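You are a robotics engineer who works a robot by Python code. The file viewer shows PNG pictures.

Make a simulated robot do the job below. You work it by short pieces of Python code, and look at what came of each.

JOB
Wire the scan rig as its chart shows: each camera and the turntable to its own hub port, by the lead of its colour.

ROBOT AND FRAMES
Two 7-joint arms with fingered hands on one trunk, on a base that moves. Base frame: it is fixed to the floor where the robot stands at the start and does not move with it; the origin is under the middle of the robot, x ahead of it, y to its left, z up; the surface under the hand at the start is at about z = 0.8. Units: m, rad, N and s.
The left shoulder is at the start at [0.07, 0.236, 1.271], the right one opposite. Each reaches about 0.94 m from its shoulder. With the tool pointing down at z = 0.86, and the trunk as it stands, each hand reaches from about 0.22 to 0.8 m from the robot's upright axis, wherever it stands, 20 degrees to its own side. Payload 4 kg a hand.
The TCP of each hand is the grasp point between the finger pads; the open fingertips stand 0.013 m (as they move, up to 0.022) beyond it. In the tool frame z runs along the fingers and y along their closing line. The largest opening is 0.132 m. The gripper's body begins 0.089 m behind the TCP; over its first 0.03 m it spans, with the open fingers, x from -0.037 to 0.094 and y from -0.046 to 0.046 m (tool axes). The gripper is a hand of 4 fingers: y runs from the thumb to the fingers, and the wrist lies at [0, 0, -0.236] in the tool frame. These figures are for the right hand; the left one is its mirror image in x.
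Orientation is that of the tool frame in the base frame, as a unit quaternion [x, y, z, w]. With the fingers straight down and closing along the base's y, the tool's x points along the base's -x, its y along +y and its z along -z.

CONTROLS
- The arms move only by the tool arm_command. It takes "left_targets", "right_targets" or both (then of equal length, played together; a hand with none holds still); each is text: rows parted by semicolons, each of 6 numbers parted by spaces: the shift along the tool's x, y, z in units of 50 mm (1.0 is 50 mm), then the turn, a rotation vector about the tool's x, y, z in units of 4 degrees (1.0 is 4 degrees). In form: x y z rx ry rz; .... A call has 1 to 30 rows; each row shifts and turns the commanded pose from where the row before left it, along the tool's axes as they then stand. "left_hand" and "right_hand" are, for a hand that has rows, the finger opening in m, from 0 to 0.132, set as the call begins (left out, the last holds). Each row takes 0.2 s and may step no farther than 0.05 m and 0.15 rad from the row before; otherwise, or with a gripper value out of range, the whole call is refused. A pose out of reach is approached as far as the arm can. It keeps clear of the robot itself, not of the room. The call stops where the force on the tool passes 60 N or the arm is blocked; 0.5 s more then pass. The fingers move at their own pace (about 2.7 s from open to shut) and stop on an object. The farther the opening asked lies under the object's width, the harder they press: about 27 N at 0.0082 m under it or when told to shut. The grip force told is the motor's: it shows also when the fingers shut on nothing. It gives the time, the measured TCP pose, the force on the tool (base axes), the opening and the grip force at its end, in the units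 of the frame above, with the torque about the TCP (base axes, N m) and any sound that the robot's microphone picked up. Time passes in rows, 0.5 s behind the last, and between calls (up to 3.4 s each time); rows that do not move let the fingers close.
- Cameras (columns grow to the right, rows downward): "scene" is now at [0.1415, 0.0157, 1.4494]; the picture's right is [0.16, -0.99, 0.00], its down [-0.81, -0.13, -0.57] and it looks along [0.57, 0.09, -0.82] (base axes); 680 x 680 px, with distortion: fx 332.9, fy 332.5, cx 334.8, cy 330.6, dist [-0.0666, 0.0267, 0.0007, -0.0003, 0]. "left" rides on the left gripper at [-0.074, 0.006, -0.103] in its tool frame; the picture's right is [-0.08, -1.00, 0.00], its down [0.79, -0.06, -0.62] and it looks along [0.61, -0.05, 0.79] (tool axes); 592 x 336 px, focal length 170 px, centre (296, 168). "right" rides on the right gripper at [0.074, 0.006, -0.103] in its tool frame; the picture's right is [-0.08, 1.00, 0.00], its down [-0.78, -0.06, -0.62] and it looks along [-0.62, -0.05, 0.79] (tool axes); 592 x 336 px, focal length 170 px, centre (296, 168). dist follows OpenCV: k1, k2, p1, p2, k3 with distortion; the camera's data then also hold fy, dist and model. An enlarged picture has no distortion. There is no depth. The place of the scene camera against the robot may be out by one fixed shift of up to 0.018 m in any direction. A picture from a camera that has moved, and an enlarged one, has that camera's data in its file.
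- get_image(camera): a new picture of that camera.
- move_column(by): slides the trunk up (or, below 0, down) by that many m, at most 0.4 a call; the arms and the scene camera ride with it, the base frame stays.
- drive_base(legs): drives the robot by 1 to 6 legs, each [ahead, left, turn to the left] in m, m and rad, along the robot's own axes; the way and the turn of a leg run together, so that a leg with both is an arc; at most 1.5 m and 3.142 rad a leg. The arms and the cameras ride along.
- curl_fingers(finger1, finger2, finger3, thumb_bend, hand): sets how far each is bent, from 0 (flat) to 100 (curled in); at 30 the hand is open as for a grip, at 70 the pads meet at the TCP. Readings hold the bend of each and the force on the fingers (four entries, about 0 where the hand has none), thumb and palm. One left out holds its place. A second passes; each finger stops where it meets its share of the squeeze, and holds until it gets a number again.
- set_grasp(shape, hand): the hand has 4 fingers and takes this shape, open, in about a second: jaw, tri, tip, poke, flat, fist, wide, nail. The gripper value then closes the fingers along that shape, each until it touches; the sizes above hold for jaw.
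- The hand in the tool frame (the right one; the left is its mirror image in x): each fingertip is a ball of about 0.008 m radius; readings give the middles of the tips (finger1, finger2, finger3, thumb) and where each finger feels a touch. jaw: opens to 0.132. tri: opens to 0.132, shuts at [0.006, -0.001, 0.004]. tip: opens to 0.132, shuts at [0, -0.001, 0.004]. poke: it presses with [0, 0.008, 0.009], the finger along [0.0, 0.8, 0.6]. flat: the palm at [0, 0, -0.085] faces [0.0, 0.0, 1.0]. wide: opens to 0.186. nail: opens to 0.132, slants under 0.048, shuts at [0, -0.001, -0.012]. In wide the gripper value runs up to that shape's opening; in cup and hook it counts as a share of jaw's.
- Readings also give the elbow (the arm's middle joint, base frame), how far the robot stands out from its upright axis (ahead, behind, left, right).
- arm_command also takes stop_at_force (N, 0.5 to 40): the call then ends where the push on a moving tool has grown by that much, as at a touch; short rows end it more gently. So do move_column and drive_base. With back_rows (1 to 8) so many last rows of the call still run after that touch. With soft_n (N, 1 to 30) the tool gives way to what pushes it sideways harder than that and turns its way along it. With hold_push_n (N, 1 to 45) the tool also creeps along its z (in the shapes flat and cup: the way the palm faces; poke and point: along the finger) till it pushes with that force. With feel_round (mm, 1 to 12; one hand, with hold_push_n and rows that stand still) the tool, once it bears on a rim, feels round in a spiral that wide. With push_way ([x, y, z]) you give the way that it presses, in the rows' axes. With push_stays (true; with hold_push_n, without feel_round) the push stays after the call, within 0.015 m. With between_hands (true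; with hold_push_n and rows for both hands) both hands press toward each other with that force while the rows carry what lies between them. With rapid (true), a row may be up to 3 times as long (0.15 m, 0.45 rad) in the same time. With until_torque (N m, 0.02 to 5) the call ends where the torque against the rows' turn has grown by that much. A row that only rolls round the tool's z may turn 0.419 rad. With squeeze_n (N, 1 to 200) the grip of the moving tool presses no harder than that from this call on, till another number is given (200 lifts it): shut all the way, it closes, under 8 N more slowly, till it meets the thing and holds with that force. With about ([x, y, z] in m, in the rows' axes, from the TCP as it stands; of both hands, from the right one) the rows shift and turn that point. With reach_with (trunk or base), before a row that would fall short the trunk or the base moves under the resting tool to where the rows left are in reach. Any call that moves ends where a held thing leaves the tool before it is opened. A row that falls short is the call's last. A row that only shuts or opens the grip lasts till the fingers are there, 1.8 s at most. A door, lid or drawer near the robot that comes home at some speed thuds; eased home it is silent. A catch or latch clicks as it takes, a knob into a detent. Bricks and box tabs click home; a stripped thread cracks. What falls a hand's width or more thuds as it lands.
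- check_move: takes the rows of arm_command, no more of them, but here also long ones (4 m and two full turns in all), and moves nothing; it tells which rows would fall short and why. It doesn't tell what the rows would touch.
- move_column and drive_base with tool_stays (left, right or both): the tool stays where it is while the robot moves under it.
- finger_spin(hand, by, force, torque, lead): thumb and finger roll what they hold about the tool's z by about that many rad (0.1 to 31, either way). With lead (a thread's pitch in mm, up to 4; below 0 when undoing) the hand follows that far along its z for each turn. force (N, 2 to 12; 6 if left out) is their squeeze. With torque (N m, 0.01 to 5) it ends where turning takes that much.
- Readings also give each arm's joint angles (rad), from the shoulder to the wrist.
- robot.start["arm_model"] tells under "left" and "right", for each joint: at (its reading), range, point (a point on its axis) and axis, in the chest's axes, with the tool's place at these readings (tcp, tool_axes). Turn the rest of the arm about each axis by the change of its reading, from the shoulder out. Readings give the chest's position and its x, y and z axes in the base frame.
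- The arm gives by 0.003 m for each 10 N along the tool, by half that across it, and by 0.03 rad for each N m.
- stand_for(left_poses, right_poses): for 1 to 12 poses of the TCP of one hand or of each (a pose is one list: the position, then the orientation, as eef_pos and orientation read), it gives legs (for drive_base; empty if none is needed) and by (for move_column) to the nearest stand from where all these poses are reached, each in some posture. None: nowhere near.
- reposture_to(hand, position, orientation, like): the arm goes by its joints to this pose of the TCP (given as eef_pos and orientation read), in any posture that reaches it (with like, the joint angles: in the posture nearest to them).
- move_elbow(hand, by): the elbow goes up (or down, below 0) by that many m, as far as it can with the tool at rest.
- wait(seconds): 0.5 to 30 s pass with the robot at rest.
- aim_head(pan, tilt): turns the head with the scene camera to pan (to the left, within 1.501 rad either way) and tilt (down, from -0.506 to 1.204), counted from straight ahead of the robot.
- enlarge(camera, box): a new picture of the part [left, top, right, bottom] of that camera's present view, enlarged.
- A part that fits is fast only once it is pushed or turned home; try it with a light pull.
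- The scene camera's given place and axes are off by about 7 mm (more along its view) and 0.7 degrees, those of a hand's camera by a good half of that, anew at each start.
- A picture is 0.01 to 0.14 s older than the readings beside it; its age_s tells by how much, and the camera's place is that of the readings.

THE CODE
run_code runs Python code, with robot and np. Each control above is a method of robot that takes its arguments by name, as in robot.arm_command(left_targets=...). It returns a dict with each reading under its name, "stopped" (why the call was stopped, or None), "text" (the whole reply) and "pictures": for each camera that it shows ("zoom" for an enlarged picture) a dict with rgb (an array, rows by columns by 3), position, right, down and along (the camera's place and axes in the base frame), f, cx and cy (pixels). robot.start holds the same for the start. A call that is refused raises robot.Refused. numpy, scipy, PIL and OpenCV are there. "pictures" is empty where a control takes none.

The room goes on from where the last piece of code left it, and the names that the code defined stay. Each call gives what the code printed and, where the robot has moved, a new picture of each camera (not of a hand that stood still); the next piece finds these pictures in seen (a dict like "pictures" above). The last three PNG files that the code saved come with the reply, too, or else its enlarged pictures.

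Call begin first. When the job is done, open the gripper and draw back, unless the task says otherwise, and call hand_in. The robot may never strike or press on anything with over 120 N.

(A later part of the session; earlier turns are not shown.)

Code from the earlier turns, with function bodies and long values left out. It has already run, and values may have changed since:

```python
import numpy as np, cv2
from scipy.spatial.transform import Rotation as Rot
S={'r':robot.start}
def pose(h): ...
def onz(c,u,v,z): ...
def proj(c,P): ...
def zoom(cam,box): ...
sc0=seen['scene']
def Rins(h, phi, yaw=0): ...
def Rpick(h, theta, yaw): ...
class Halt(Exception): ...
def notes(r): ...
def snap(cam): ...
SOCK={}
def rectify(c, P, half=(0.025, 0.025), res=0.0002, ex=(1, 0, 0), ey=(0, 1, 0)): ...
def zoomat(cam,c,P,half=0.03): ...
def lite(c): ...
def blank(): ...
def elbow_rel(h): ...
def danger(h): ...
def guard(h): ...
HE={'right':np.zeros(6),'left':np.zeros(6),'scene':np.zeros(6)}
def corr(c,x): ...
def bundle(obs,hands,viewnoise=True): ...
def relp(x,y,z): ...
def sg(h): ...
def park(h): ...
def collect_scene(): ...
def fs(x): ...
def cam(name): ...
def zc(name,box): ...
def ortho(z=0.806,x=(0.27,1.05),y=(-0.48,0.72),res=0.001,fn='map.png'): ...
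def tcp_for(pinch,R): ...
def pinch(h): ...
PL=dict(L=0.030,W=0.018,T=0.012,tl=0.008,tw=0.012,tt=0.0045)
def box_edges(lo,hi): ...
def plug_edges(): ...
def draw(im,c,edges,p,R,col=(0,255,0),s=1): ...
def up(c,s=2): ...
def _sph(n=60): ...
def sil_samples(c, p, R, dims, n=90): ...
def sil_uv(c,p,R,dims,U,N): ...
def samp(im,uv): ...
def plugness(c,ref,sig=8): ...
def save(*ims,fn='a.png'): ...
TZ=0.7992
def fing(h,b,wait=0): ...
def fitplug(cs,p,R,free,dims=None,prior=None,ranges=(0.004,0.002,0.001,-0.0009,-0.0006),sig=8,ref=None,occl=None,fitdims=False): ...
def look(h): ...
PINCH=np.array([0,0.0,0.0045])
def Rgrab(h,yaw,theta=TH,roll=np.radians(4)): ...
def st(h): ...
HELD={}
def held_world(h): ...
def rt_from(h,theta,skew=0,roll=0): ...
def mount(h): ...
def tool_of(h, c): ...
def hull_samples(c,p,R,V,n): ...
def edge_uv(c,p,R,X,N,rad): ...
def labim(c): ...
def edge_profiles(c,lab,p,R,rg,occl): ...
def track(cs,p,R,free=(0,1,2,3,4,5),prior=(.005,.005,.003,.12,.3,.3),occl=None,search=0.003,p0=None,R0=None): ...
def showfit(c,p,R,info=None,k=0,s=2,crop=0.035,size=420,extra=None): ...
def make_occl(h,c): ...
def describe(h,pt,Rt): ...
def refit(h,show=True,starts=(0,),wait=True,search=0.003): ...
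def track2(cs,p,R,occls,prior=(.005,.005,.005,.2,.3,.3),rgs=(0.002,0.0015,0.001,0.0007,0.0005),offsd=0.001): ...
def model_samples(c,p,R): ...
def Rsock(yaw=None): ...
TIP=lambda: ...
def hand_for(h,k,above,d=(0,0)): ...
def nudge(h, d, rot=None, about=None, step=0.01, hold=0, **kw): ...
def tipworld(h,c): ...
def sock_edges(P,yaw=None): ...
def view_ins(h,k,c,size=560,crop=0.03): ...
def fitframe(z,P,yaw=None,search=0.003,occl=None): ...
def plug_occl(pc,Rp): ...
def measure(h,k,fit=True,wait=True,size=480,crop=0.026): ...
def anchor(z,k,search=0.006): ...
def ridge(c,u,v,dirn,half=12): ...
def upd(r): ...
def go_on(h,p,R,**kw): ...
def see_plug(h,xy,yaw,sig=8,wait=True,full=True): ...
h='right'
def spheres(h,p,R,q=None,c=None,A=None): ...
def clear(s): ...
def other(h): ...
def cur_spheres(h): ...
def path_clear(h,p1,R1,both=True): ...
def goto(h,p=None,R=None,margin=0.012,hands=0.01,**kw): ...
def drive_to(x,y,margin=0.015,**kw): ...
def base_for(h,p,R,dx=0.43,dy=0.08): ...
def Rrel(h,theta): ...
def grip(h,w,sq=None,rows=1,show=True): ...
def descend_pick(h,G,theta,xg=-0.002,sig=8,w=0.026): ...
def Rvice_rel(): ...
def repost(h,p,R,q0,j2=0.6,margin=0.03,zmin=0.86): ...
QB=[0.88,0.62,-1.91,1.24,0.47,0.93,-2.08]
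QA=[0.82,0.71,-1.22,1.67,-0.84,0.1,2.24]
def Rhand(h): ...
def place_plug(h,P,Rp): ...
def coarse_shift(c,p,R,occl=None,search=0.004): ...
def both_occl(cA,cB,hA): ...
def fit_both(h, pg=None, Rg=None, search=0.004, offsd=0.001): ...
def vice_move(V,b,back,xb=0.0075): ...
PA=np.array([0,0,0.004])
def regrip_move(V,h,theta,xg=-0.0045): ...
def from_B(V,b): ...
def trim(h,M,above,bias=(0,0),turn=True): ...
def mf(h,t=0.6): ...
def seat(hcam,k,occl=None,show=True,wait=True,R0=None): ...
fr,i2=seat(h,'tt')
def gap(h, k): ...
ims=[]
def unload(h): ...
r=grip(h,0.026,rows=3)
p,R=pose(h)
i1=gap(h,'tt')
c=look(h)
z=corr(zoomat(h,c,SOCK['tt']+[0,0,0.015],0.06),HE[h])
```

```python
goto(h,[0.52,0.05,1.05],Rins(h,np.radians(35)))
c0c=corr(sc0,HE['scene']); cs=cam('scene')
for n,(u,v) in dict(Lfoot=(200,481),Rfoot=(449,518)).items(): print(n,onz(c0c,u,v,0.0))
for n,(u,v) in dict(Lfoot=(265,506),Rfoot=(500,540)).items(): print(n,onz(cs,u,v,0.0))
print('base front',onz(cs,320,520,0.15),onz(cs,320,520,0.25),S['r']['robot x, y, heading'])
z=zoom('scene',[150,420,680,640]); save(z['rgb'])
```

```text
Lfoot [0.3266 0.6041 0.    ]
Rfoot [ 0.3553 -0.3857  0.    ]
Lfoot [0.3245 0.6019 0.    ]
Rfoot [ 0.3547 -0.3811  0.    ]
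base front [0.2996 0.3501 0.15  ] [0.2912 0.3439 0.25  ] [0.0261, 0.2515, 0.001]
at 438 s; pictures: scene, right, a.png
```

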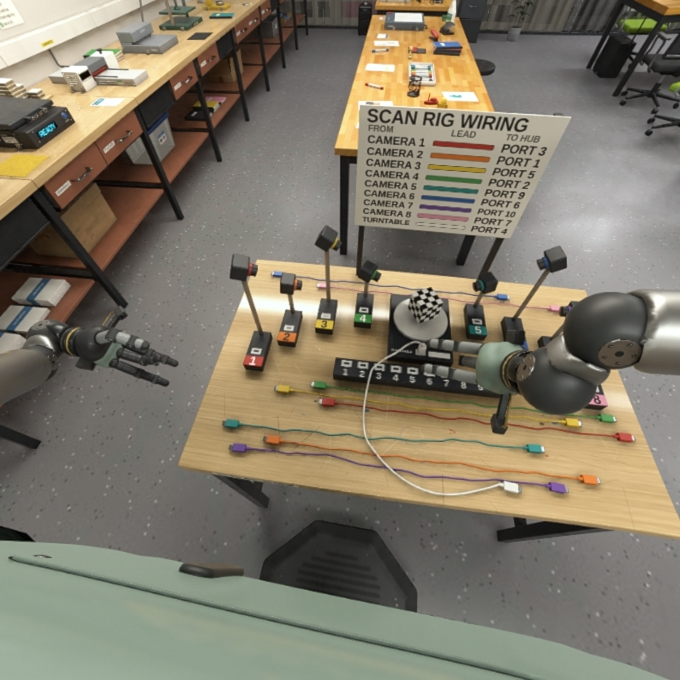

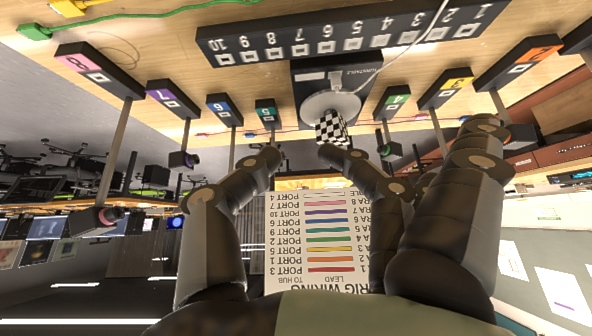

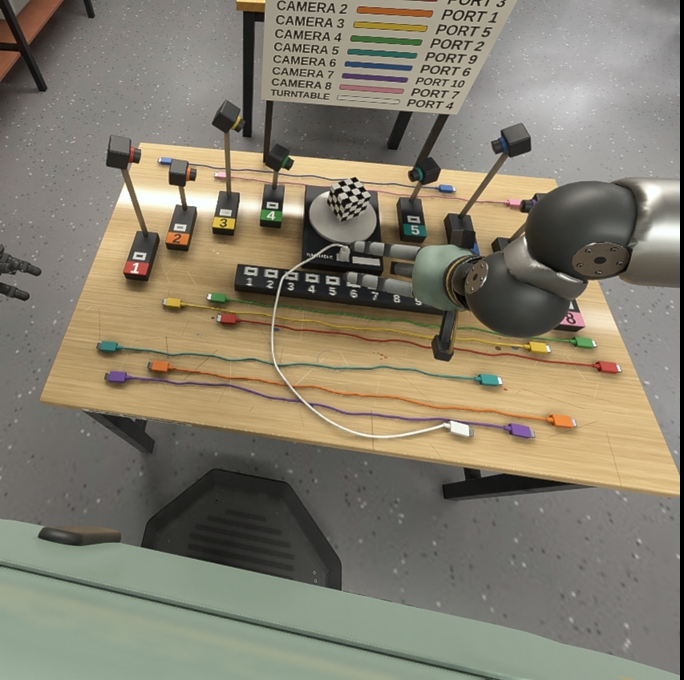

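```python
LEGS=[np.array([0.32,0.60]),np.array([0.35,-0.385])]
def leg_dist(x,y): return min(np.hypot(max(0,L[0]-x),y-L[1]) for L in LEGS)
_drive2=drive_to
def drive_to(x,y,**kw):
    bx,by,bh=S['r']['robot x, y, heading']
    if np.hypot(x-bx,y-by)<0.03: return
    if min(leg_dist(bx+(x-bx)*t,by+(y-by)*t) for t in np.linspace(0,1,20))<0.365: raise Halt('base too near a leg')
    return _drive2(x,y,**kw)
def safe_base(x,y):
    best=None
    for xx in np.arange(-0.3,0.2,0.01):
        for yy in np.arange(-0.7,0.9,0.01):
            if leg_dist(xx,yy)>=0.375:
                cst=((xx-x)*1.6)**2+(yy-y)**2
                if best is None or cst<best[0]: best=(cst,xx,yy)
    return round(best[1],3),round(best[2],3)
def make_occl(h,c):
    p,R=tool_of(h,c); tips=np.array(S['r'][h+'_fingertips']); B=[]
    for t,s,r0 in ((tips[1],1,0.0088),(tips[3],-1,0.0095)):
        for k in np.linspace(0,1,5): B.append((p+R.apply(t+k*np.array([0,s*0.016,-0.013])),r0+0.002*k))
        for k in np.linspace(0.2,1,5): B.append((p+R.apply(t+np.array([0,s*0.016,-0.013])+k*np.array([0,s*0.022,-0.03])),r0+0.003))
    def oc(c,uv):
        m=np.zeros(len(uv),bool); dp=(p+R.apply(PA)-c['position'])@c['along']
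        for P,r in B:
            d=(P-c['position'])@c['along']
            if 0.02<d<dp+0.009: m|=np.linalg.norm(uv-proj(c,P)[0],axis=1)<r*c['f']/d
        return m
    return oc
def to_B(b):
    # b takes the waiting pose of the holding hand
    RB=Rhand(other(b))*Rvice_rel(); p=relp(0.42,sg(b)*0.40,1.05)
    if np.linalg.norm((pose(b)[1].inv()*RB).as_rotvec())<0.5 and S['r'][b+'_joint angles'][6]<-0.8: goto(b,p,RB)
    else: repost(b,p,RB,QB,j2=0.9)
    grip(b,0.034,show=False)
def to_pick(h,xy,yaw,theta=5,base=None):
    R=Rot.from_euler('z',yaw)*Rrel(h,theta); P=np.array([xy[0],xy[1],0.88])
    bx,by=safe_base(*base_for(h,tcp_for(P,R),R,dx=0.40,dy=0.10)) if base is None else base
    R0=Rhand(h)*Rrel(h,25)
    if S['r'][h+'_joint angles'][6]<-0.8: repost(h,relp(0.46,sg(h)*0.08,1.03),R0,QA)
    else: goto(h,relp(0.46,sg(h)*0.08,1.03),R0)
    grip(h,0.026,show=False)
    drive_to(bx,by)
    goto(h,tcp_for(P+[0,0,0.07],R),R); goto(h,tcp_for(P,R),R,step=0.02); print('  q',np.round(S['r'][h+'_joint angles'],2),'elbow',elbow_rel(h))
drive_to(-0.12,0.1)
to_B('right')
to_pick('left',(0.37,-0.085),np.radians(-95))
G=see_plug('left',(0.37,-0.085),np.radians(-95),sig=11); save(G['im'])
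```

```text
base [-0.1157, 0.0988, 0.004] None
base [-0.1044, -0.2006, -0.0] None
  q [ 1.14  0.53 -1.69  1.58 -1.15 -0.33  2.47] elbow [ 0.3491  0.3869 -0.134 ]
  plug [ 0.3706 -0.0847  0.8052] yaw -96.0 fit 82/101 0.063
   6dof [ 0.3707 -0.0848  0.8058] [  0.2  -7.6 -96.1] 85/99 0.054
at 459 s; pictures: scene, right, left, a.png
```

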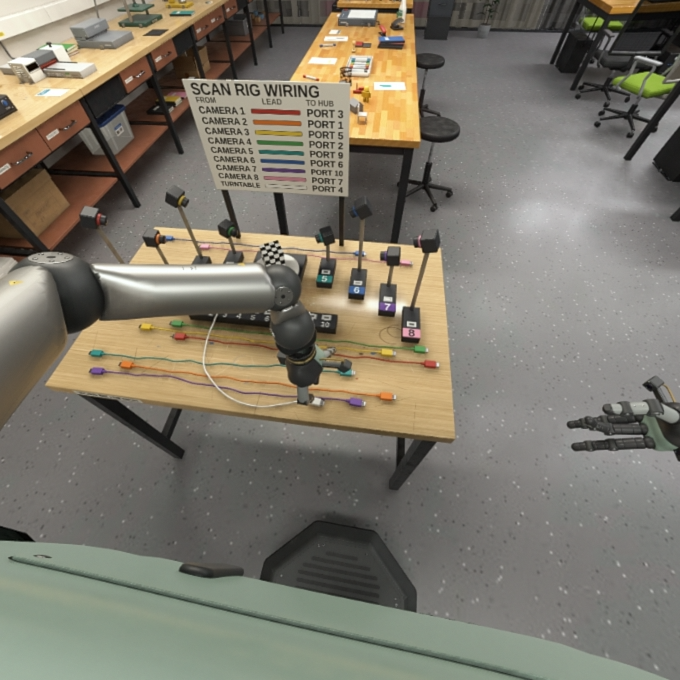

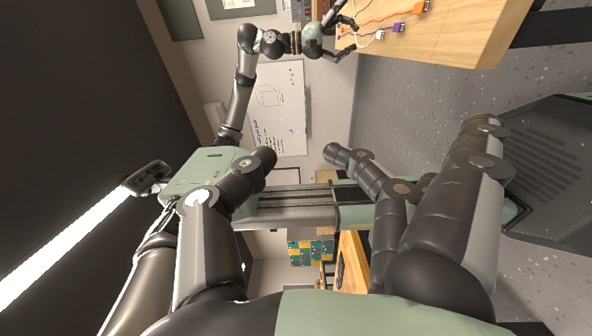

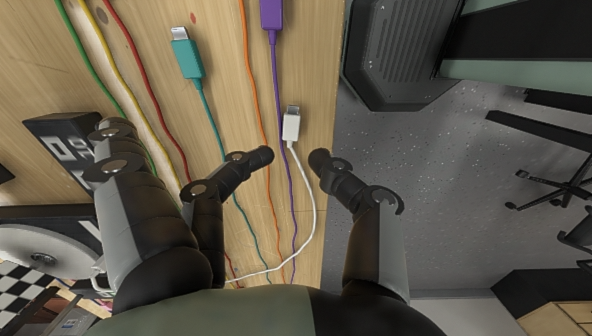

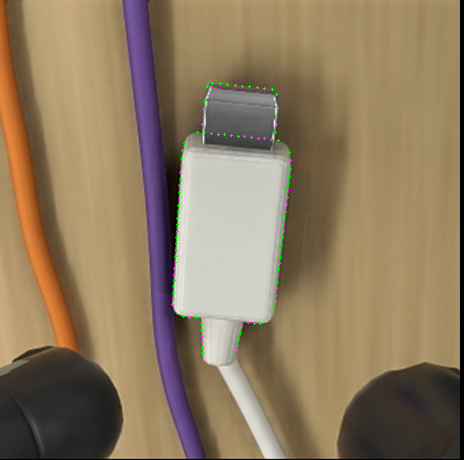

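```python
def pick(h,G,theta=5,xg=-0.002,sig=8,w=0.026,sq=6,lift=0.04):
    Rp=Rot.from_euler('z',G['yaw']); R=Rp*Rrel(h,theta)
    goto(h,tcp_for(G['p']+Rp.apply([xg,0,0])+[0,0,0.028],R),R,w=w,step=0.02,hold=1)
    G=see_plug(h,G['p'][:2],G['yaw'],sig=sig,full=False)
    if G['sc']<0.4: save(G['im']); raise Halt('poor plug fit')
    tp,tR=tool_of(h,G['c']); Rp=G['R']; R=Rp*Rrel(h,theta)
    P=tp+tR.apply(PINCH); d=G['p']+Rp.apply([xg,0,0])-P; d[2]=TZ+0.016-P[2]
    nudge(h,d,rot=(R*tR.inv()).as_rotvec(),about=P,step=0.008)
    r=nudge(h,[0,0,-0.009],step=0.001,stop_at_force=2); f=mf(h,0.5); print('  touch',r['stopped'] is not None,f,r.get(h+'_touch'))
    if f[2]>0.8: nudge(h,[0,0,0.0002+min(f[2],4)*0.0003])
    G2=see_plug(h,G['p'][:2],G['yaw'],sig=sig,full=False); tp,tR=tool_of(h,G2['c']); HELD[h]=(tR.inv().apply(G2['p']-tp),tR.inv()*G2['R']); describe(h,*HELD[h])
    zc_=(tp+tR.apply(PA))[2]-TZ
    if zc_>0.0145: save(G2['im']); raise Halt('pinch too high %.4f'%zc_)
    grip(h,0.0,sq=sq,rows=4,show=False); r=grip(h,0.0,sq=sq,rows=1)
    nudge(h,[0,0,lift],step=0.006); 
    HELD[h]=(HELD[h][0]*[1,0,1],HELD[h][1]); F=refit(h,show=False); ff=S['r'][h+'_finger forces']; save(G2['im'],F['im'])
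    if min(ff[1],ff[4])<3: raise Halt('not held')
    return F
h='left'
F=pick(h,G,sig=11)
```

```text
plug [ 0.372  -0.0816  0.8052] yaw -96.2 fit 69/103 0.055
  touch True [-0.15  0.31 -0.13] None
  plug [ 0.371  -0.0811  0.8052] yaw -96.0 fit 68/99 0.044
  in tool [-0.0018  0.0001  0.0097] theta 5.1 skew 0.1 roll -0.2 tips (mm) [[-2.4, 20.4, 4.4], [-2.1, -23.7, 6.4]]
  grip left t 467.4 w 0.012 g 5.9 tips [-0.0002, 0.0152, 0.0062] [0.0005, -0.0157, 0.0035] ff [0.1, 5.7, 0.1, 0.1, 6.6, 0.0] F [-0.3, 0.8, 1.9]
  fit 57/74 0.031  in tool [-0.0038  0.0004  0.0106] theta 2.8 skew 1.2 roll 2.0 tips (mm) [[-3.5, 14.7, 4.8], [-5.0, -16.3, 6.4]]
at 470 s; pictures: scene, left, a.png
```

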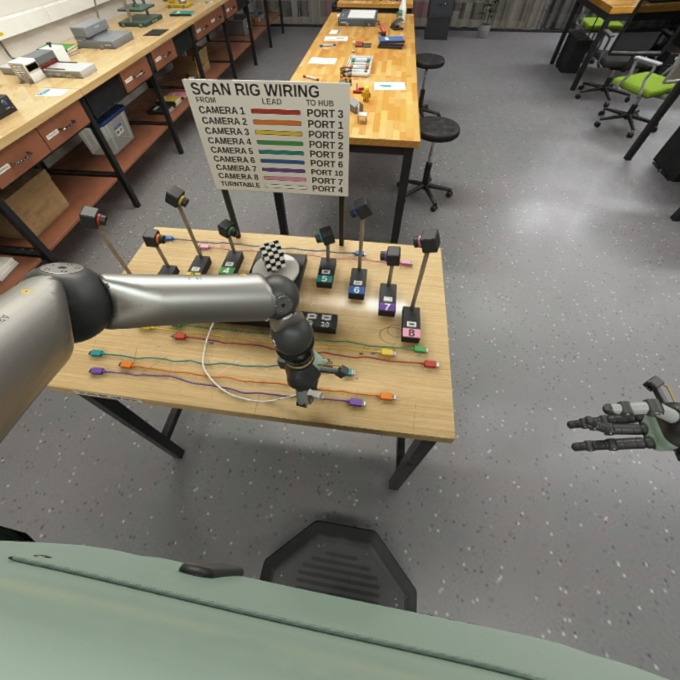

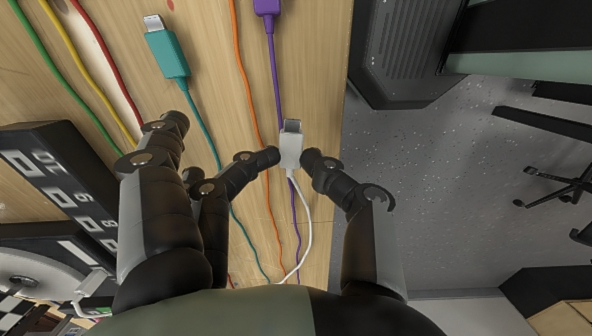

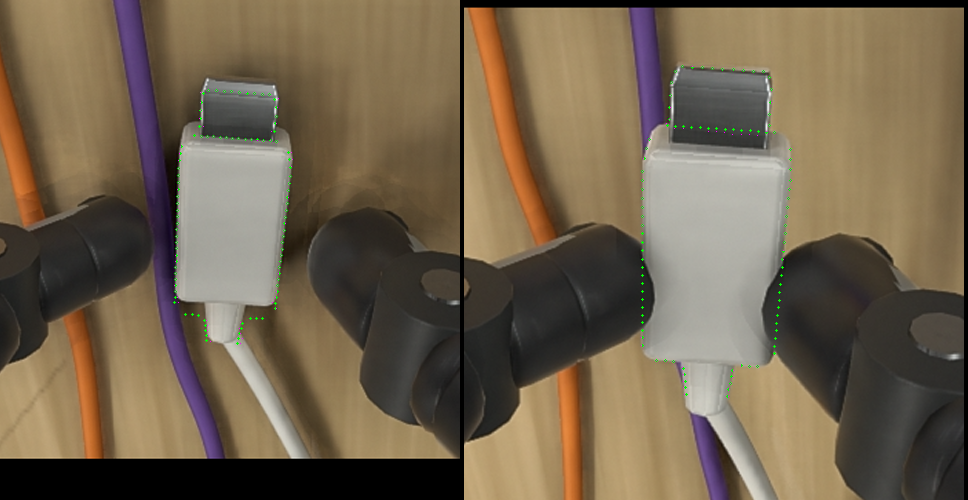

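```python
def lift_to_hand(h,base=None,z=0.98):
    p,R=pose(h); goto(h,[p[0],p[1],0.93],step=0.015)
    goto(h,*place_plug(h,relp(0.48,0,z),Rhand(h)),step=0.02)
    if base is not None: drive_to(*base)
def handover(h,theta=55,xg=-0.0045,sq=16):
    b=other(h); pt,Rt=HELD[h]; p,R=pose(h); pg,Rg=p+R.apply(pt),R*Rt; RB=Rg*Rvice_rel()
    grip(b,0.034,show=False)
    goto(b,tcp_for(pg+Rg.apply([0.10,0,0]),RB),RB,hands=0.005); goto(b,tcp_for(pg+Rg.apply([0.042,0,0]),RB),RB,hands=-0.01,step=0.02)
    for rep in range(3):
        refit(h,show=False)
        V=fit_both(h,search=0.003)
        if np.linalg.norm(V['toolB'][0]-tool_of(b,V['info']['cs'][1])[0])>0.004 or V['info']['inl']<45: save(*V['ims']); raise Halt('poor two-view fit')
        HELD[h]=V['inA']
        vice_move(V,b,0.0)
        grip(b,0.0,sq=8,rows=4,show=False); r=grip(b,0.0,sq=8,rows=1,show=False); ff=r[b+'_finger forces']
        if min(ff[1],ff[4])<3.5 or r[b+'_width']<0.006: st(b); raise Halt('holder has not got it')
        grip(h,0.030,rows=3,show=False)
        regrip_move(V,h,theta,xg)
        W=fit_both(h,V['p'],V['R'],search=0.002,offsd=0.0006)
        e=W['R'].inv().apply(W['toolA'][0]+W['toolA'][1].apply(PA)-W['p'])-[xg,0,0]; print('  regrip error mm',(e*1000).round(1))
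        if 0.001<np.linalg.norm(e)<0.004: nudge(h,-W['R'].apply(e)*0.7,step=0.004)
        grip(h,0.0,sq=8,rows=4,show=False); r=grip(h,0.0,sq=8,rows=1,show=False); ff=r[h+'_finger forces']
        if min(ff[1],ff[4])<3.5 or r[h+'_width']<0.009: st(h); save(*W['ims']); raise Halt('regrip has not got it')
        grip(b,0.034,rows=3,show=False); nudge(b,V['R'].apply([0.036,0,0]),step=0.015)
        Rt=rt_from(h,theta); HELD[h]=(PA-Rt.apply([xg,0,0]),Rt)
        V=fit_both(h,search=0.003); HELD[h]=V['inA']; loc=V['inA'][1].inv().apply(PA-V['inA'][0])
        if abs(loc[2])<0.0022 and -0.0075<loc[0]<-0.002: break
        print('  again',loc)
    grip(h,0.0,sq=12,rows=3,show=False); grip(h,0.0,sq=sq,rows=4)
    upd(robot.curl_fingers(finger1=0,finger3=0,hand=h)); r=upd(robot.wait(seconds=3))
    V=fit_both(h,search=0.002); HELD[h]=V['inA']; save(*V['ims']); print('  idle',r[h+'_bend'],r[h+'_finger forces'])
    nudge(b,V['R'].apply([0.08,0,0]),step=0.03); to_B(b)
    return V
lift_to_hand(h,(-0.03,0.03))
V=handover(h)
```

```text
base [-0.0309, 0.0302, 0.001] None
  fit 39/79 0.042  in tool [-0.001   0.0001  0.0095] theta 11.1 skew 1.7 roll 5.4 tips (mm) [[-1.0, 14.8, 4.5], [-3.1, -16.2, 4.1]]
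  two views 58 [53, 41] 0.082 offset [2.4 1.4 1.5]  in tool [-0.0018  0.0001  0.008 ] theta 11.8 skew 1.9 roll 4.3 tips (mm) [[-1.4, 15.0, 2.5], [-3.7, -15.9, 2.7]]
  pinch [0.4438 0.0238 0.9794] tips [0.0001, 0.0102, 0.0059] [-0.0003, -0.0141, 0.0043] ff [0.0, 8.3, 0.0, 0.0, 8.5, 0.0] F [0.3, 1.1, 0.6] touch [None, [-0.0003, 0.0046, 0.0051], None, [-0.0003, -0.0068, 0.0044]]
Traceback (most recent call last):
  File "code83", line 36, in <module>
    V=handover(h)
  File "code83", line 17, in handover
    if min(ff[1],ff[4])<3.5 or r[b+'_width']<0.006: st(b); raise Halt('holder has not got it')
                                                           ^^^^^^^^^^^^^^^^^^^^^^^^^^^^^^^^^^^
Halt: holder has not got it
at 486 s; pictures: scene, right, left, 963_zoom.png, 967_zoom.png, 968_zoom.png
```

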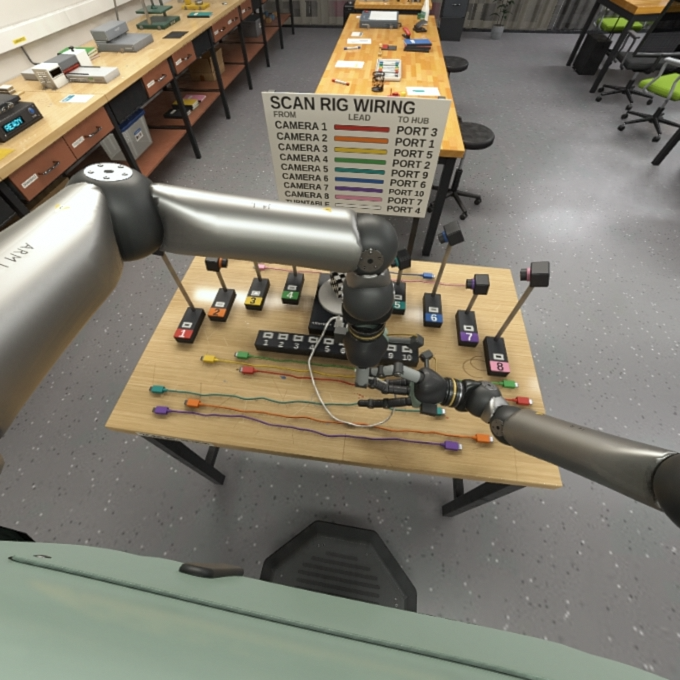

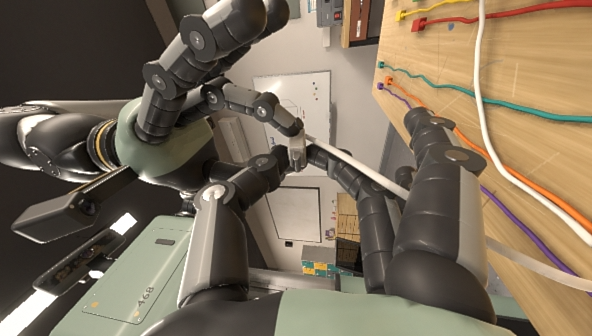

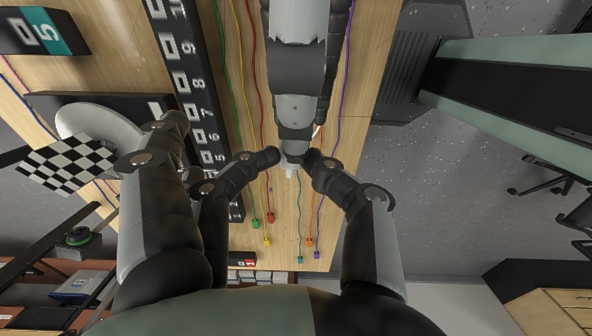

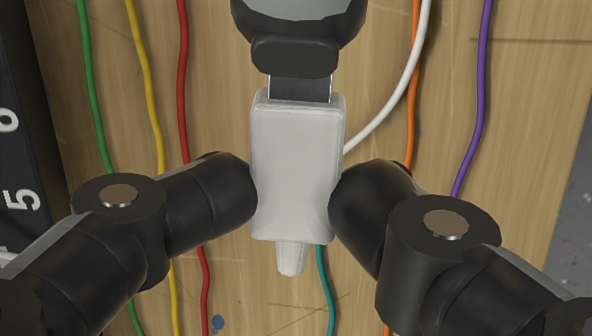

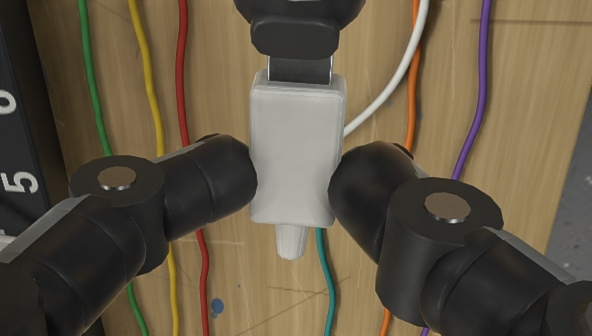

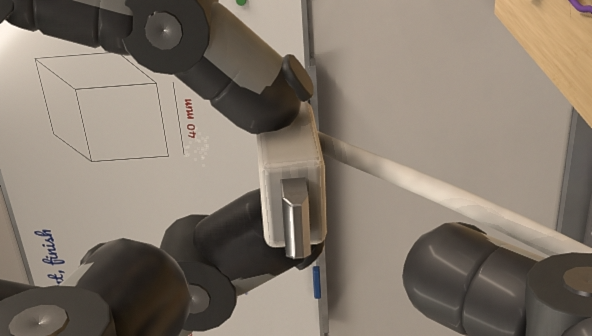

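```python
b='right'
grip(h,0.030,rows=3)
cB=look(b); bp,bR=tool_of(b,cB); Rg=bR*Rvice_rel().inv(); pg=bp+bR.apply([0,-0.001,0.0045])-Rg.apply([0.0075,0,0])
V=fit_both(h,pg,Rg,search=0.003); save(*V['ims']); print('in B',V['inB'][0],(V['inB'][1]*Rvice_rel()).as_rotvec()*57.3)
```

```text
grip left t 488.3 w 0.0291 g 0.0 tips [0.0001, 0.0224, 0.0053] [0.0, -0.0247, 0.0044] ff [0.0, 0.0, 0.0, 0.0, 0.0, 0.0] F [-0.5, -1.1, 0.4]
  two views 68 [33, 42] 0.047 offset [ 0.2 -2.5 -1.2]  in tool [-0.0051  0.0002  0.0096] theta 10.0 skew -0.2 roll 4.5 tips (mm) [[-5.9, 21.8, 5.0], [-5.8, -25.2, 2.2]]
in B [ 0.0031 -0.001   0.0129] [-1.3023  2.4174  0.3309]
at 489 s; pictures: scene, left, a.png
```

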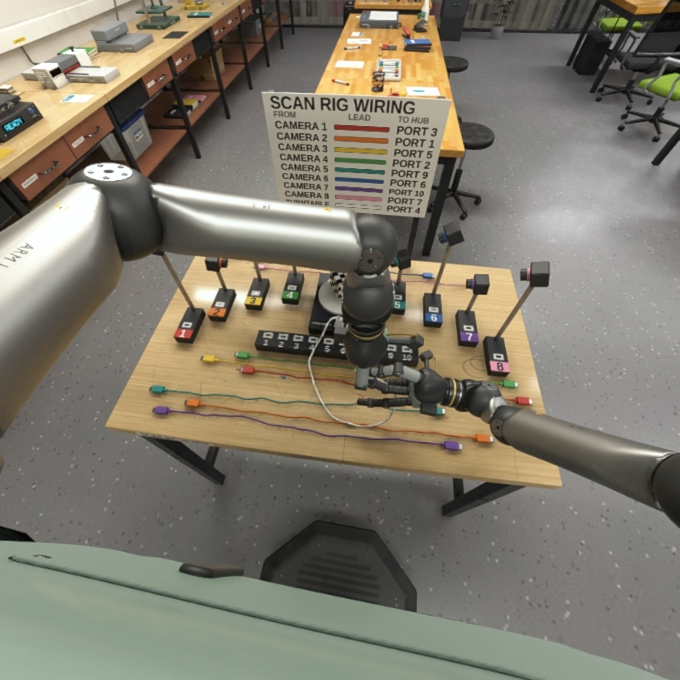

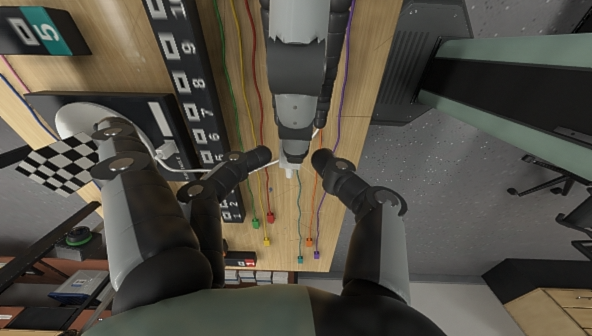

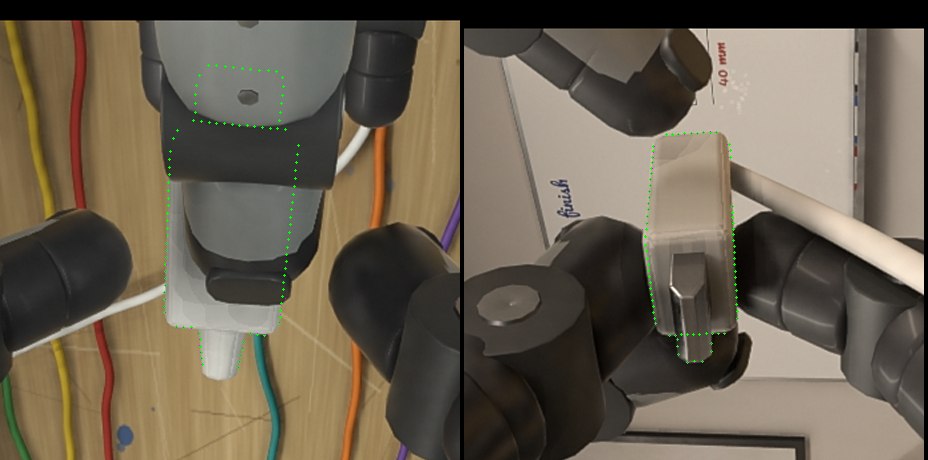

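```python
def has(h,wmin=0.003):
    r=S['r']; ff=r[h+'_finger forces']; t=np.array(r[h+'_fingertips']); return min(ff[1],ff[4])>3.5 and t[1,1]-t[3,1]-0.018>wmin
def vice_on(h):
    b=other(h); pt,Rt=HELD[h]; p,R=pose(h); pg,Rg=p+R.apply(pt),R*Rt; RB=Rg*Rvice_rel()
    grip(b,0.034,show=False)
    if np.linalg.norm(pose(b)[0]-pg)>0.13: goto(b,tcp_for(pg+Rg.apply([0.11,0,0]),RB),RB,hands=0.005)
    goto(b,tcp_for(pg+Rg.apply([0.062,0,0]),RB),RB,hands=-0.01,step=0.02)
    refit(h,show=False,starts=(0,10,-10))
    V=fit_both(h,search=0.003)
    if V['info']['inl']<55: save(*V['ims']); raise Halt('poor two-view fit')
    HELD[h]=V['inA']
    vice_move(V,b,0.0)
    grip(b,0.0,sq=8,rows=4,show=False); grip(b,0.0,sq=8,rows=1,show=False)
    if not has(b): st(b); raise Halt('holder has not got it')
    grip(h,0.030,rows=3,show=False)
    return V
def regrip(h,V,theta,xg):
    b=other(h); regrip_move(V,h,theta,xg)
    W=fit_both(h,V['p'],V['R'],search=0.002,offsd=0.0006)
    e=W['R'].inv().apply(W['toolA'][0]+W['toolA'][1].apply(PA)-W['p'])-[xg,0,0]; print('  regrip error mm',(e*1000).round(1))
    if 0.001<np.linalg.norm(e)<0.004: nudge(h,-W['R'].apply(e)*0.7,step=0.004)
    grip(h,0.0,sq=8,rows=4,show=False); grip(h,0.0,sq=8,rows=1,show=False)
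    if not has(h,0.008): st(h); save(*W['ims']); raise Halt('regrip has not got it')
    grip(b,0.034,rows=3,show=False); nudge(b,V['R'].apply([0.04,0,0]),step=0.015)
    Rt=rt_from(h,theta); HELD[h]=(PA-Rt.apply([xg,0,0]),Rt)
    V=fit_both(h,search=0.003); HELD[h]=V['inA']; loc=V['inA'][1].inv().apply(PA-V['inA'][0])
    return abs(loc[2])<0.0022 and -0.0075<loc[0]<-0.002
def firm(h,sq=16):
    b=other(h)
    grip(h,0.0,sq=12,rows=3,show=False); grip(h,0.0,sq=sq,rows=4,show=False)
    upd(robot.curl_fingers(finger1=0,finger3=0,hand=h)); r=upd(robot.wait(seconds=3))
    V=fit_both(h,search=0.002); HELD[h]=V['inA']; save(*V['ims']); print('  idle',r[h+'_bend'],r[h+'_finger forces'])
    nudge(b,V['R'].apply([0.08,0,0]),step=0.03); to_B(b)
    return V
def handover(h,theta=55,xg=-0.0045):
    for rep in range(3):
        V=vice_on(h)
        if regrip(h,V,theta,xg): break
        print('  again')
    return firm(h)
ok=regrip(h,V,55,-0.0045); print(ok)
if ok: V=firm(h)
```

```text
shift [ 0.3 -0.8 -4.7]
  two views 56 [47, 29] 0.072 offset [-0.3  3.7 -0.2]  in tool [-0.005   0.0011  0.0108] theta 56.0 skew 2.1 roll 0.1 tips (mm) [[-6.6, 21.6, -1.1], [-9.1, -25.5, -0.7]]
  regrip error mm [-4.  -0.8 -0.4]
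  two views 122 [76, 52] 0.048 offset [-1.2  1.  -1.5]  in tool [-0.0024  0.0006  0.0083] theta 56.0 skew -0.5 roll 0.0 tips (mm) [[-3.9, 14.3, -0.1], [-5.7, -15.8, 0.3]]
True
  two views 110 [75, 53] 0.067 offset [ 0.6  2.2 -1.3]  in tool [-0.0025  0.0004  0.0078] theta 56.5 skew -0.5 roll -1.0 tips (mm) [[-3.6, 14.6, -0.7], [-5.4, -15.6, 0.2]]
  idle [4.0, 66.0, 0.0, 66.0] [0.0, 14.2, 0.1, 0.1, 14.2, 0.0]
at 510 s; pictures: scene, right, left, a.png
```

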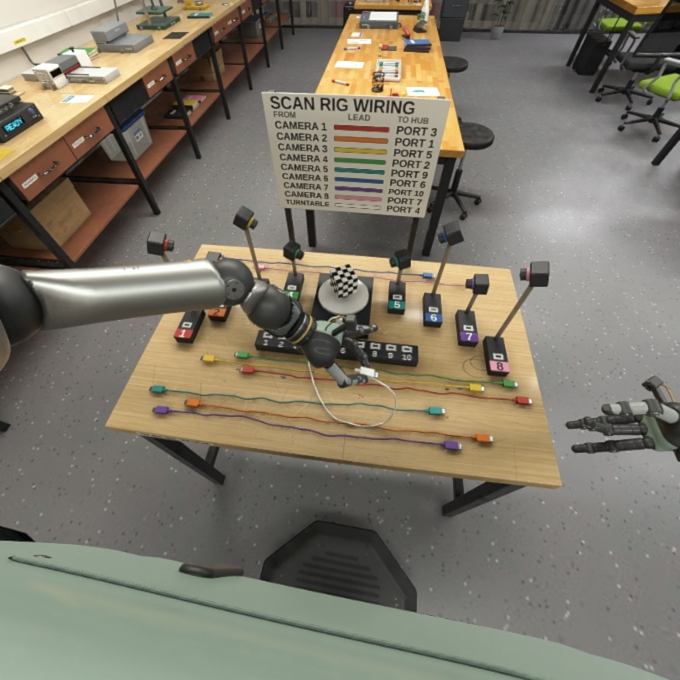

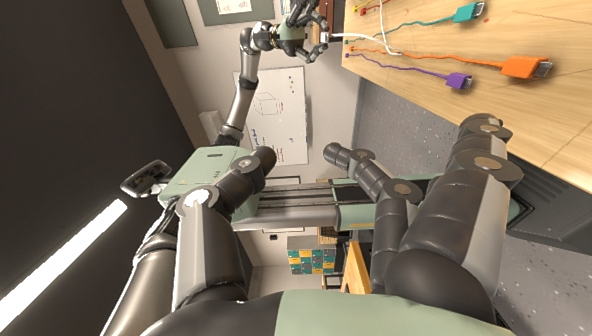

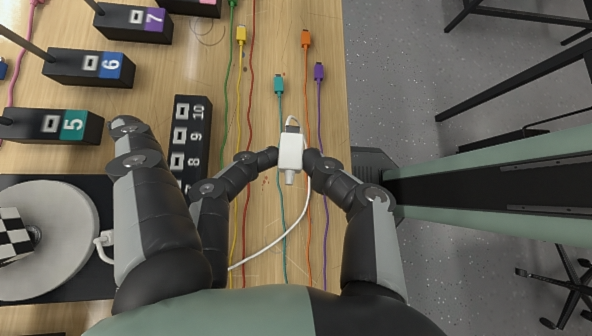

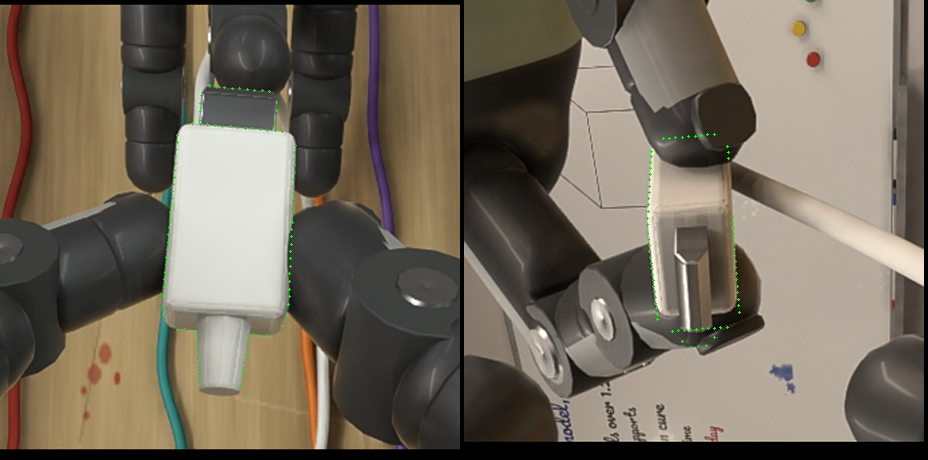

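```python
def regrip(h,V,theta,xg):
    b=other(h); regrip_move(V,h,theta,xg)
    grip(h,0.0,sq=8,rows=4,show=False); grip(h,0.0,sq=8,rows=1,show=False)
    if not has(h,0.008): st(h); raise Halt('regrip has not got it')
    grip(b,0.034,rows=3,show=False); nudge(b,V['R'].apply([0.045,0,0]),step=0.015)
    Rt=rt_from(h,theta); HELD[h]=(PA-Rt.apply([xg,0,0]),Rt)
    refit(h,show=False)
    V=fit_both(h,search=0.003); HELD[h]=V['inA']; loc=V['inA'][1].inv().apply(PA-V['inA'][0])
    return abs(loc[2])<0.0025 and -0.0075<loc[0]<-0.002
def turn_down(h,z=0.97):
    p,R=pose(h); pt,Rt=HELD[h]; P=p+R.apply(pt)
    Rm=Rot.from_euler('z',-sg(h)*np.radians(135))*Rot.from_euler('y',np.radians(35))
    goto(h,*place_plug(h,relp(0.50,sg(h)*0.04,z),Rm),step=0.02)
    goto(h,*place_plug(h,relp(0.53,sg(h)*0.10,z-0.01),Rsock()),step=0.02)
def hover(h,k,above=0.05,via=None):
    if via is not None:
        for v in via: goto(h,*place_plug(h,v,Rsock()),step=0.02)
    goto(h,*hand_for(h,k,above+0.03),step=0.02,margin=0.004); goto(h,*hand_for(h,k,above),step=0.02,margin=0.004)
    print('  q',np.round(S['r'][h+'_joint angles'],2),'elbow',elbow_rel(h))
    M=measure(h,k); c=M['c']; z=corr(zoomat(h,c,SOCK[k]+[0,0,above*0.6],0.06),HE[h]); save(z['rgb'][::-1,::-1],M['im']); return M
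turn_down(h)
M=hover(h,'p4')
```

```text
q [ 1.4   0.46 -2.15  1.53 -0.6  -0.64  1.  ] elbow [ 0.3777  0.3652 -0.0707]
  fit 69/74 0.047  in tool [-0.0026  0.0004  0.008 ] theta 56.1 skew -0.7 roll -0.3 tips (mm) [[-3.6, 13.5, -0.6], [-5.5, -15.5, 0.1]]
  tip-slot mm [ 1.7  0.2 49.1] turn needed [-0.4 -0.2 -0.5] | frame {'n': [18, 18, 18, 18], 'med': 0.007} [0.5 0.5 1.2] F [-0.36, -0.07, 0.03]
at 519 s; pictures: scene, left, a.png
```

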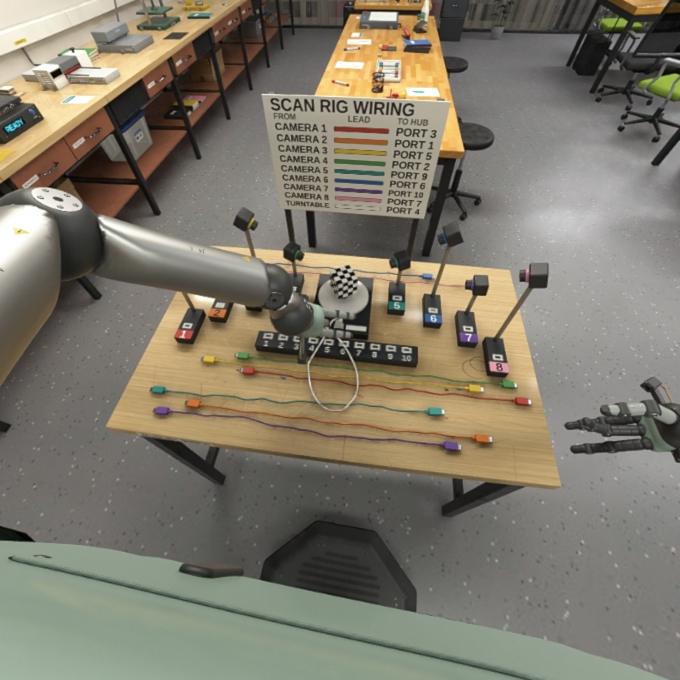

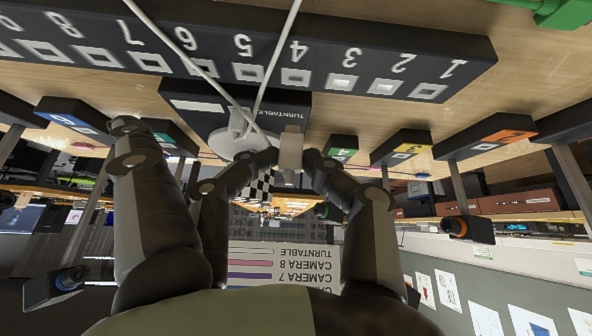

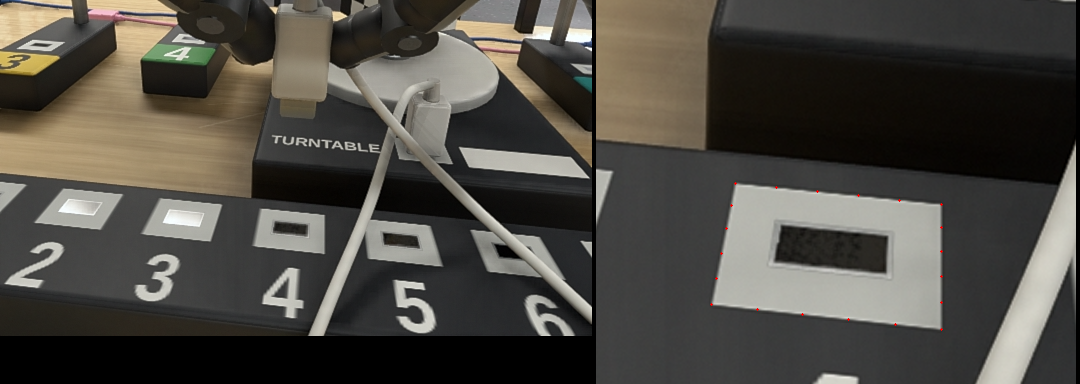

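```python
def align(h,k,M=None,bias=(0,0)):
    if M is None: M=measure(h,k)
    if M['e'][2]>0.015: trim(h,M,0.010,bias); M=measure(h,k)
    trim(h,M,0.0025,bias); M=measure(h,k)
    for i in range(3):
        if np.abs(M['e'][:2]-bias).max()<0.0005: break
        e=M['e']; nudge(h,[(bias[0]-e[0])*0.8,(bias[1]-e[1])*0.8,0]); M=measure(h,k)
    if sum(M['inf']['n'])<35: save(M['im']); raise Halt('port not seen well')
    return M
def enter(h,k,M):
    keep=HELD[h]
    r=nudge(h,[0,0,-(M['e'][2]+0.008)],step=0.001,stop_at_force=4); 
    M2=measure(h,k,fit=False); return M2
def press(h,k,force=14):
    r=nudge(h,[0,0,-0.020],step=0.001,stop_at_force=force); f=mf(h,0.5); notes(r) if r['stopped'] is None or 'force on the tool changed' not in r['stopped'] else None
    if f[2]<force-2: nudge(h,[0,0,-min(0.005,(force-f[2])*0.0006)],step=0.001); f=mf(h,0.5)
    M=measure(h,k,fit=False,wait=False); i1=gap(h,k)
    return M,f,i1
def pulltest(h):
    f=unload(h)
    for i in range(6):
        nudge(h,[0,0,0.001],step=0.001); f=mf(h,0.5)
        if f[2]<-1.4: break
    print('  pull',f); return f[2]<-1.2
def release(h,k,w=0.025):
    unload(h); r=grip(h,w,rows=3,show=False)
    p,R=pose(h); nudge(h,R.apply([0,0,-0.03])+[0,0,0.005],step=0.008); i1=gap(h,k)
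    nudge(h,R.apply([0,0,-0.05])+[0,0,0.02],step=0.015)
    c=look(h); z=corr(zoomat(h,c,SOCK[k]+[0,0,0.015],0.07),HE[h]); return i1,z['rgb'][::-1,::-1]
def plug_in(h,k,M=None,bias=(0,0)):
    for att in range(4):
        M=align(h,k,M,np.array(bias)); i0=M['im']; M2=enter(h,k,M)
        if M2['e'][2]<-0.0014: break
        print('  on the rim'); save(i0,M2['im'])
        nudge(h,[0,0,0.004],step=0.002); M=None; bias=[(0.0008,0),(-0.0008,0),(0.0016,0),(0,0)][att]
    else: raise Halt('did not enter')
    M3,f,i1=press(h,k)
    if M3['e'][2]>-0.0068: save(i0,M2['im'],M3['im']); raise Halt('not deep enough')
    ok=pulltest(h); M3,f,i1=press(h,k,12)
    if not ok: save(i0,M3['im'],i1); raise Halt('does not hold')
    i2,i3=release(h,k); save(i1,i2,i3)
plug_in(h,'p4',M)
```

```text
fit 61/73 0.053  in tool [-0.003   0.0003  0.0073] theta 56.4 skew -0.7 roll -0.1 tips (mm) [[-3.2, 13.5, -1.4], [-5.1, -15.5, -0.8]]
  tip-slot mm [ 0.2 -0.9 11.9] turn needed [ 0.   0.4 -0.1] | frame {'n': [18, 18, 18, 18], 'med': 0.012} [-0.6  1.  -0.1] F [-0.07, -0.16, -0.23]
  fit 61/70 0.052  in tool [-0.0033  0.0003  0.0069] theta 58.1 skew -0.8 roll 0.4 tips (mm) [[-3.0, 13.6, -1.8], [-4.9, -15.5, -1.5]]
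  tip-slot mm [-0.7  0.8  2.5] turn needed [-0.1  1.6 -0.7] | frame {'n': [18, 7, 18, 18], 'med': 0.006} [-1.  -0.5  0.2] F [0.13, -0.04, 0.3]
  fit 52/71 0.048  in tool [-0.0032  0.0003  0.0069] theta 57.0 skew -0.7 roll -0.1 tips (mm) [[-3.0, 13.5, -1.8], [-4.9, -15.5, -1.2]]
  tip-slot mm [-0.2 -0.3  1.7] turn needed [ 0.1  0.5 -0.2] | frame {'n': [18, 6, 18, 18], 'med': 0.011} [-2.6  0.3  0.2] F [0.04, 0.37, 0.19]
  tip-slot mm [-0.2  0.1 -2.6] turn needed [ 0.2  0.6 -0.2] | frame {'n': [18, 1, 18, 18], 'med': 0.007} [-1.4 -0.1  0.9] F [0.58, -0.49, 0.63]
  tip-slot mm [  1.1  -0.2 -10.4] turn needed [0.2 0.9 0.1] | frame {'n': [18, 2, 18, 8], 'med': 0.019} [-0.4 -0.3  1.4] F [-0.62, 0.55, 11.75]
  pull [-0.47 -1.52 -1.93]
  tip-slot mm [  1.1  -0.3 -10.4] turn needed [ 0.1  0.9 -0.2] | frame {'n': [18, 2, 18, 9], 'med': 0.015} [-1.5 -1.   0.5] F [-1.3, 1.63, 10.86]
at 553 s; pictures: scene, left, a.png
```

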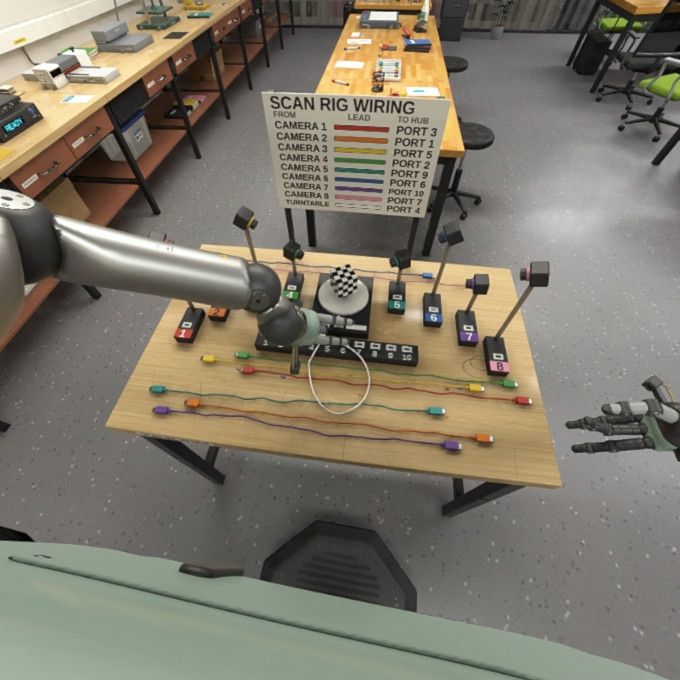

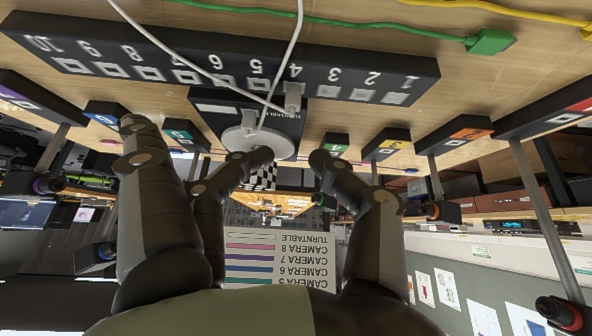

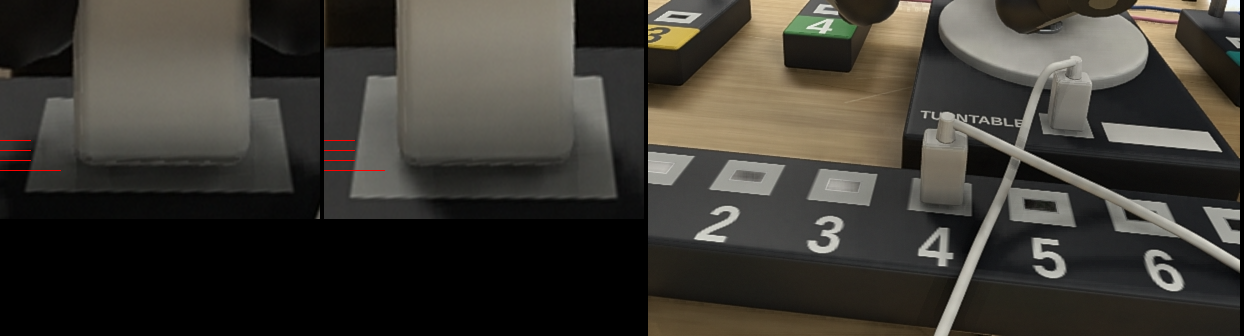

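```python
from scipy import ndimage as ndi
COL=dict(white=None,red=(0,),orange=None)
def cordmask(c,col):
    hsv=cv2.cvtColor(c['rgb'],cv2.COLOR_RGB2HSV).astype(int); H,Sa,Vv=hsv[...,0]*2,hsv[...,1],hsv[...,2]
    rg=dict(red=(350,10,120),orange=(15,31,165),yellow=(42,58,165),green=(95,150,80),teal=(160,195,80),blue=(205,232,80),purple=(255,295,70),pink=(325,358,45))
    if col=='white': return (Sa<50)&(Vv>140)
    a,b_,s=rg[col]; m=((H>=a)&(H<=b_)) if a<b_ else ((H>=a)|(H<=b_))
    m=m&(Sa>s)&(Vv>40)
    if col=='pink': m&=Sa<150
    return m
def cord3d(c1,c2,col,P0,rad=0.02,zr=(0.80,0.89)):
    # cord points near P0: voxels that both pictures show in the cord's colour
    m1,m2=[ndi.distance_transform_edt(cordmask(c,col)) for c in (c1,c2)]
    g=np.array(np.meshgrid(np.arange(-rad,rad,0.001)+P0[0],np.arange(-rad,rad,0.001)+P0[1],np.arange(zr[0],zr[1],0.001))).reshape(3,-1).T
    ok=np.ones(len(g),bool)
    for c,m in ((c1,m1),(c2,m2)):
        uv=proj(c,g).astype(int); H,W=m.shape; ins=(uv[:,0]>=0)&(uv[:,0]<W)&(uv[:,1]>=0)&(uv[:,1]<H)
        ok&=ins; ok[ins]&=m[uv[ins,1],uv[ins,0]]>0.5
    return g[ok]
goto('left',[0.47,0.20,0.96],Rpick('left',np.radians(25),np.radians(-90)))
c1=look('left'); z1=corr(zoomat('left',c1,[0.53,0.11,0.82],0.09),HE['left']); cs=cam('scene'); z2=corr(zoomat('scene',cs,[0.53,0.11,0.82],0.13),HE['scene'])
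save(z1['rgb'],cv2.resize(z2['rgb'],(500,500)))
for P0 in ([0.56,0.165],[0.54,0.17],[0.56,0.06],[0.54,0.04]):
    g=cord3d(z1,z2,'white',P0,0.012); print(P0,len(g),g.mean(0) if len(g) else '',g.std(0) if len(g) else '')
```

```text
[0.56, 0.165] 1919 [0.5597 0.1719 0.8468] [0.0064 0.0025 0.0201]
[0.54, 0.17] 2043 [0.5392 0.178  0.8301] [0.0073 0.0023 0.017 ]
[0.56, 0.06] 420 [0.5683 0.0539 0.8442] [0.0023 0.0055 0.0068]
[0.54, 0.04] 0
at 557 s; pictures: scene, left, a.png
```

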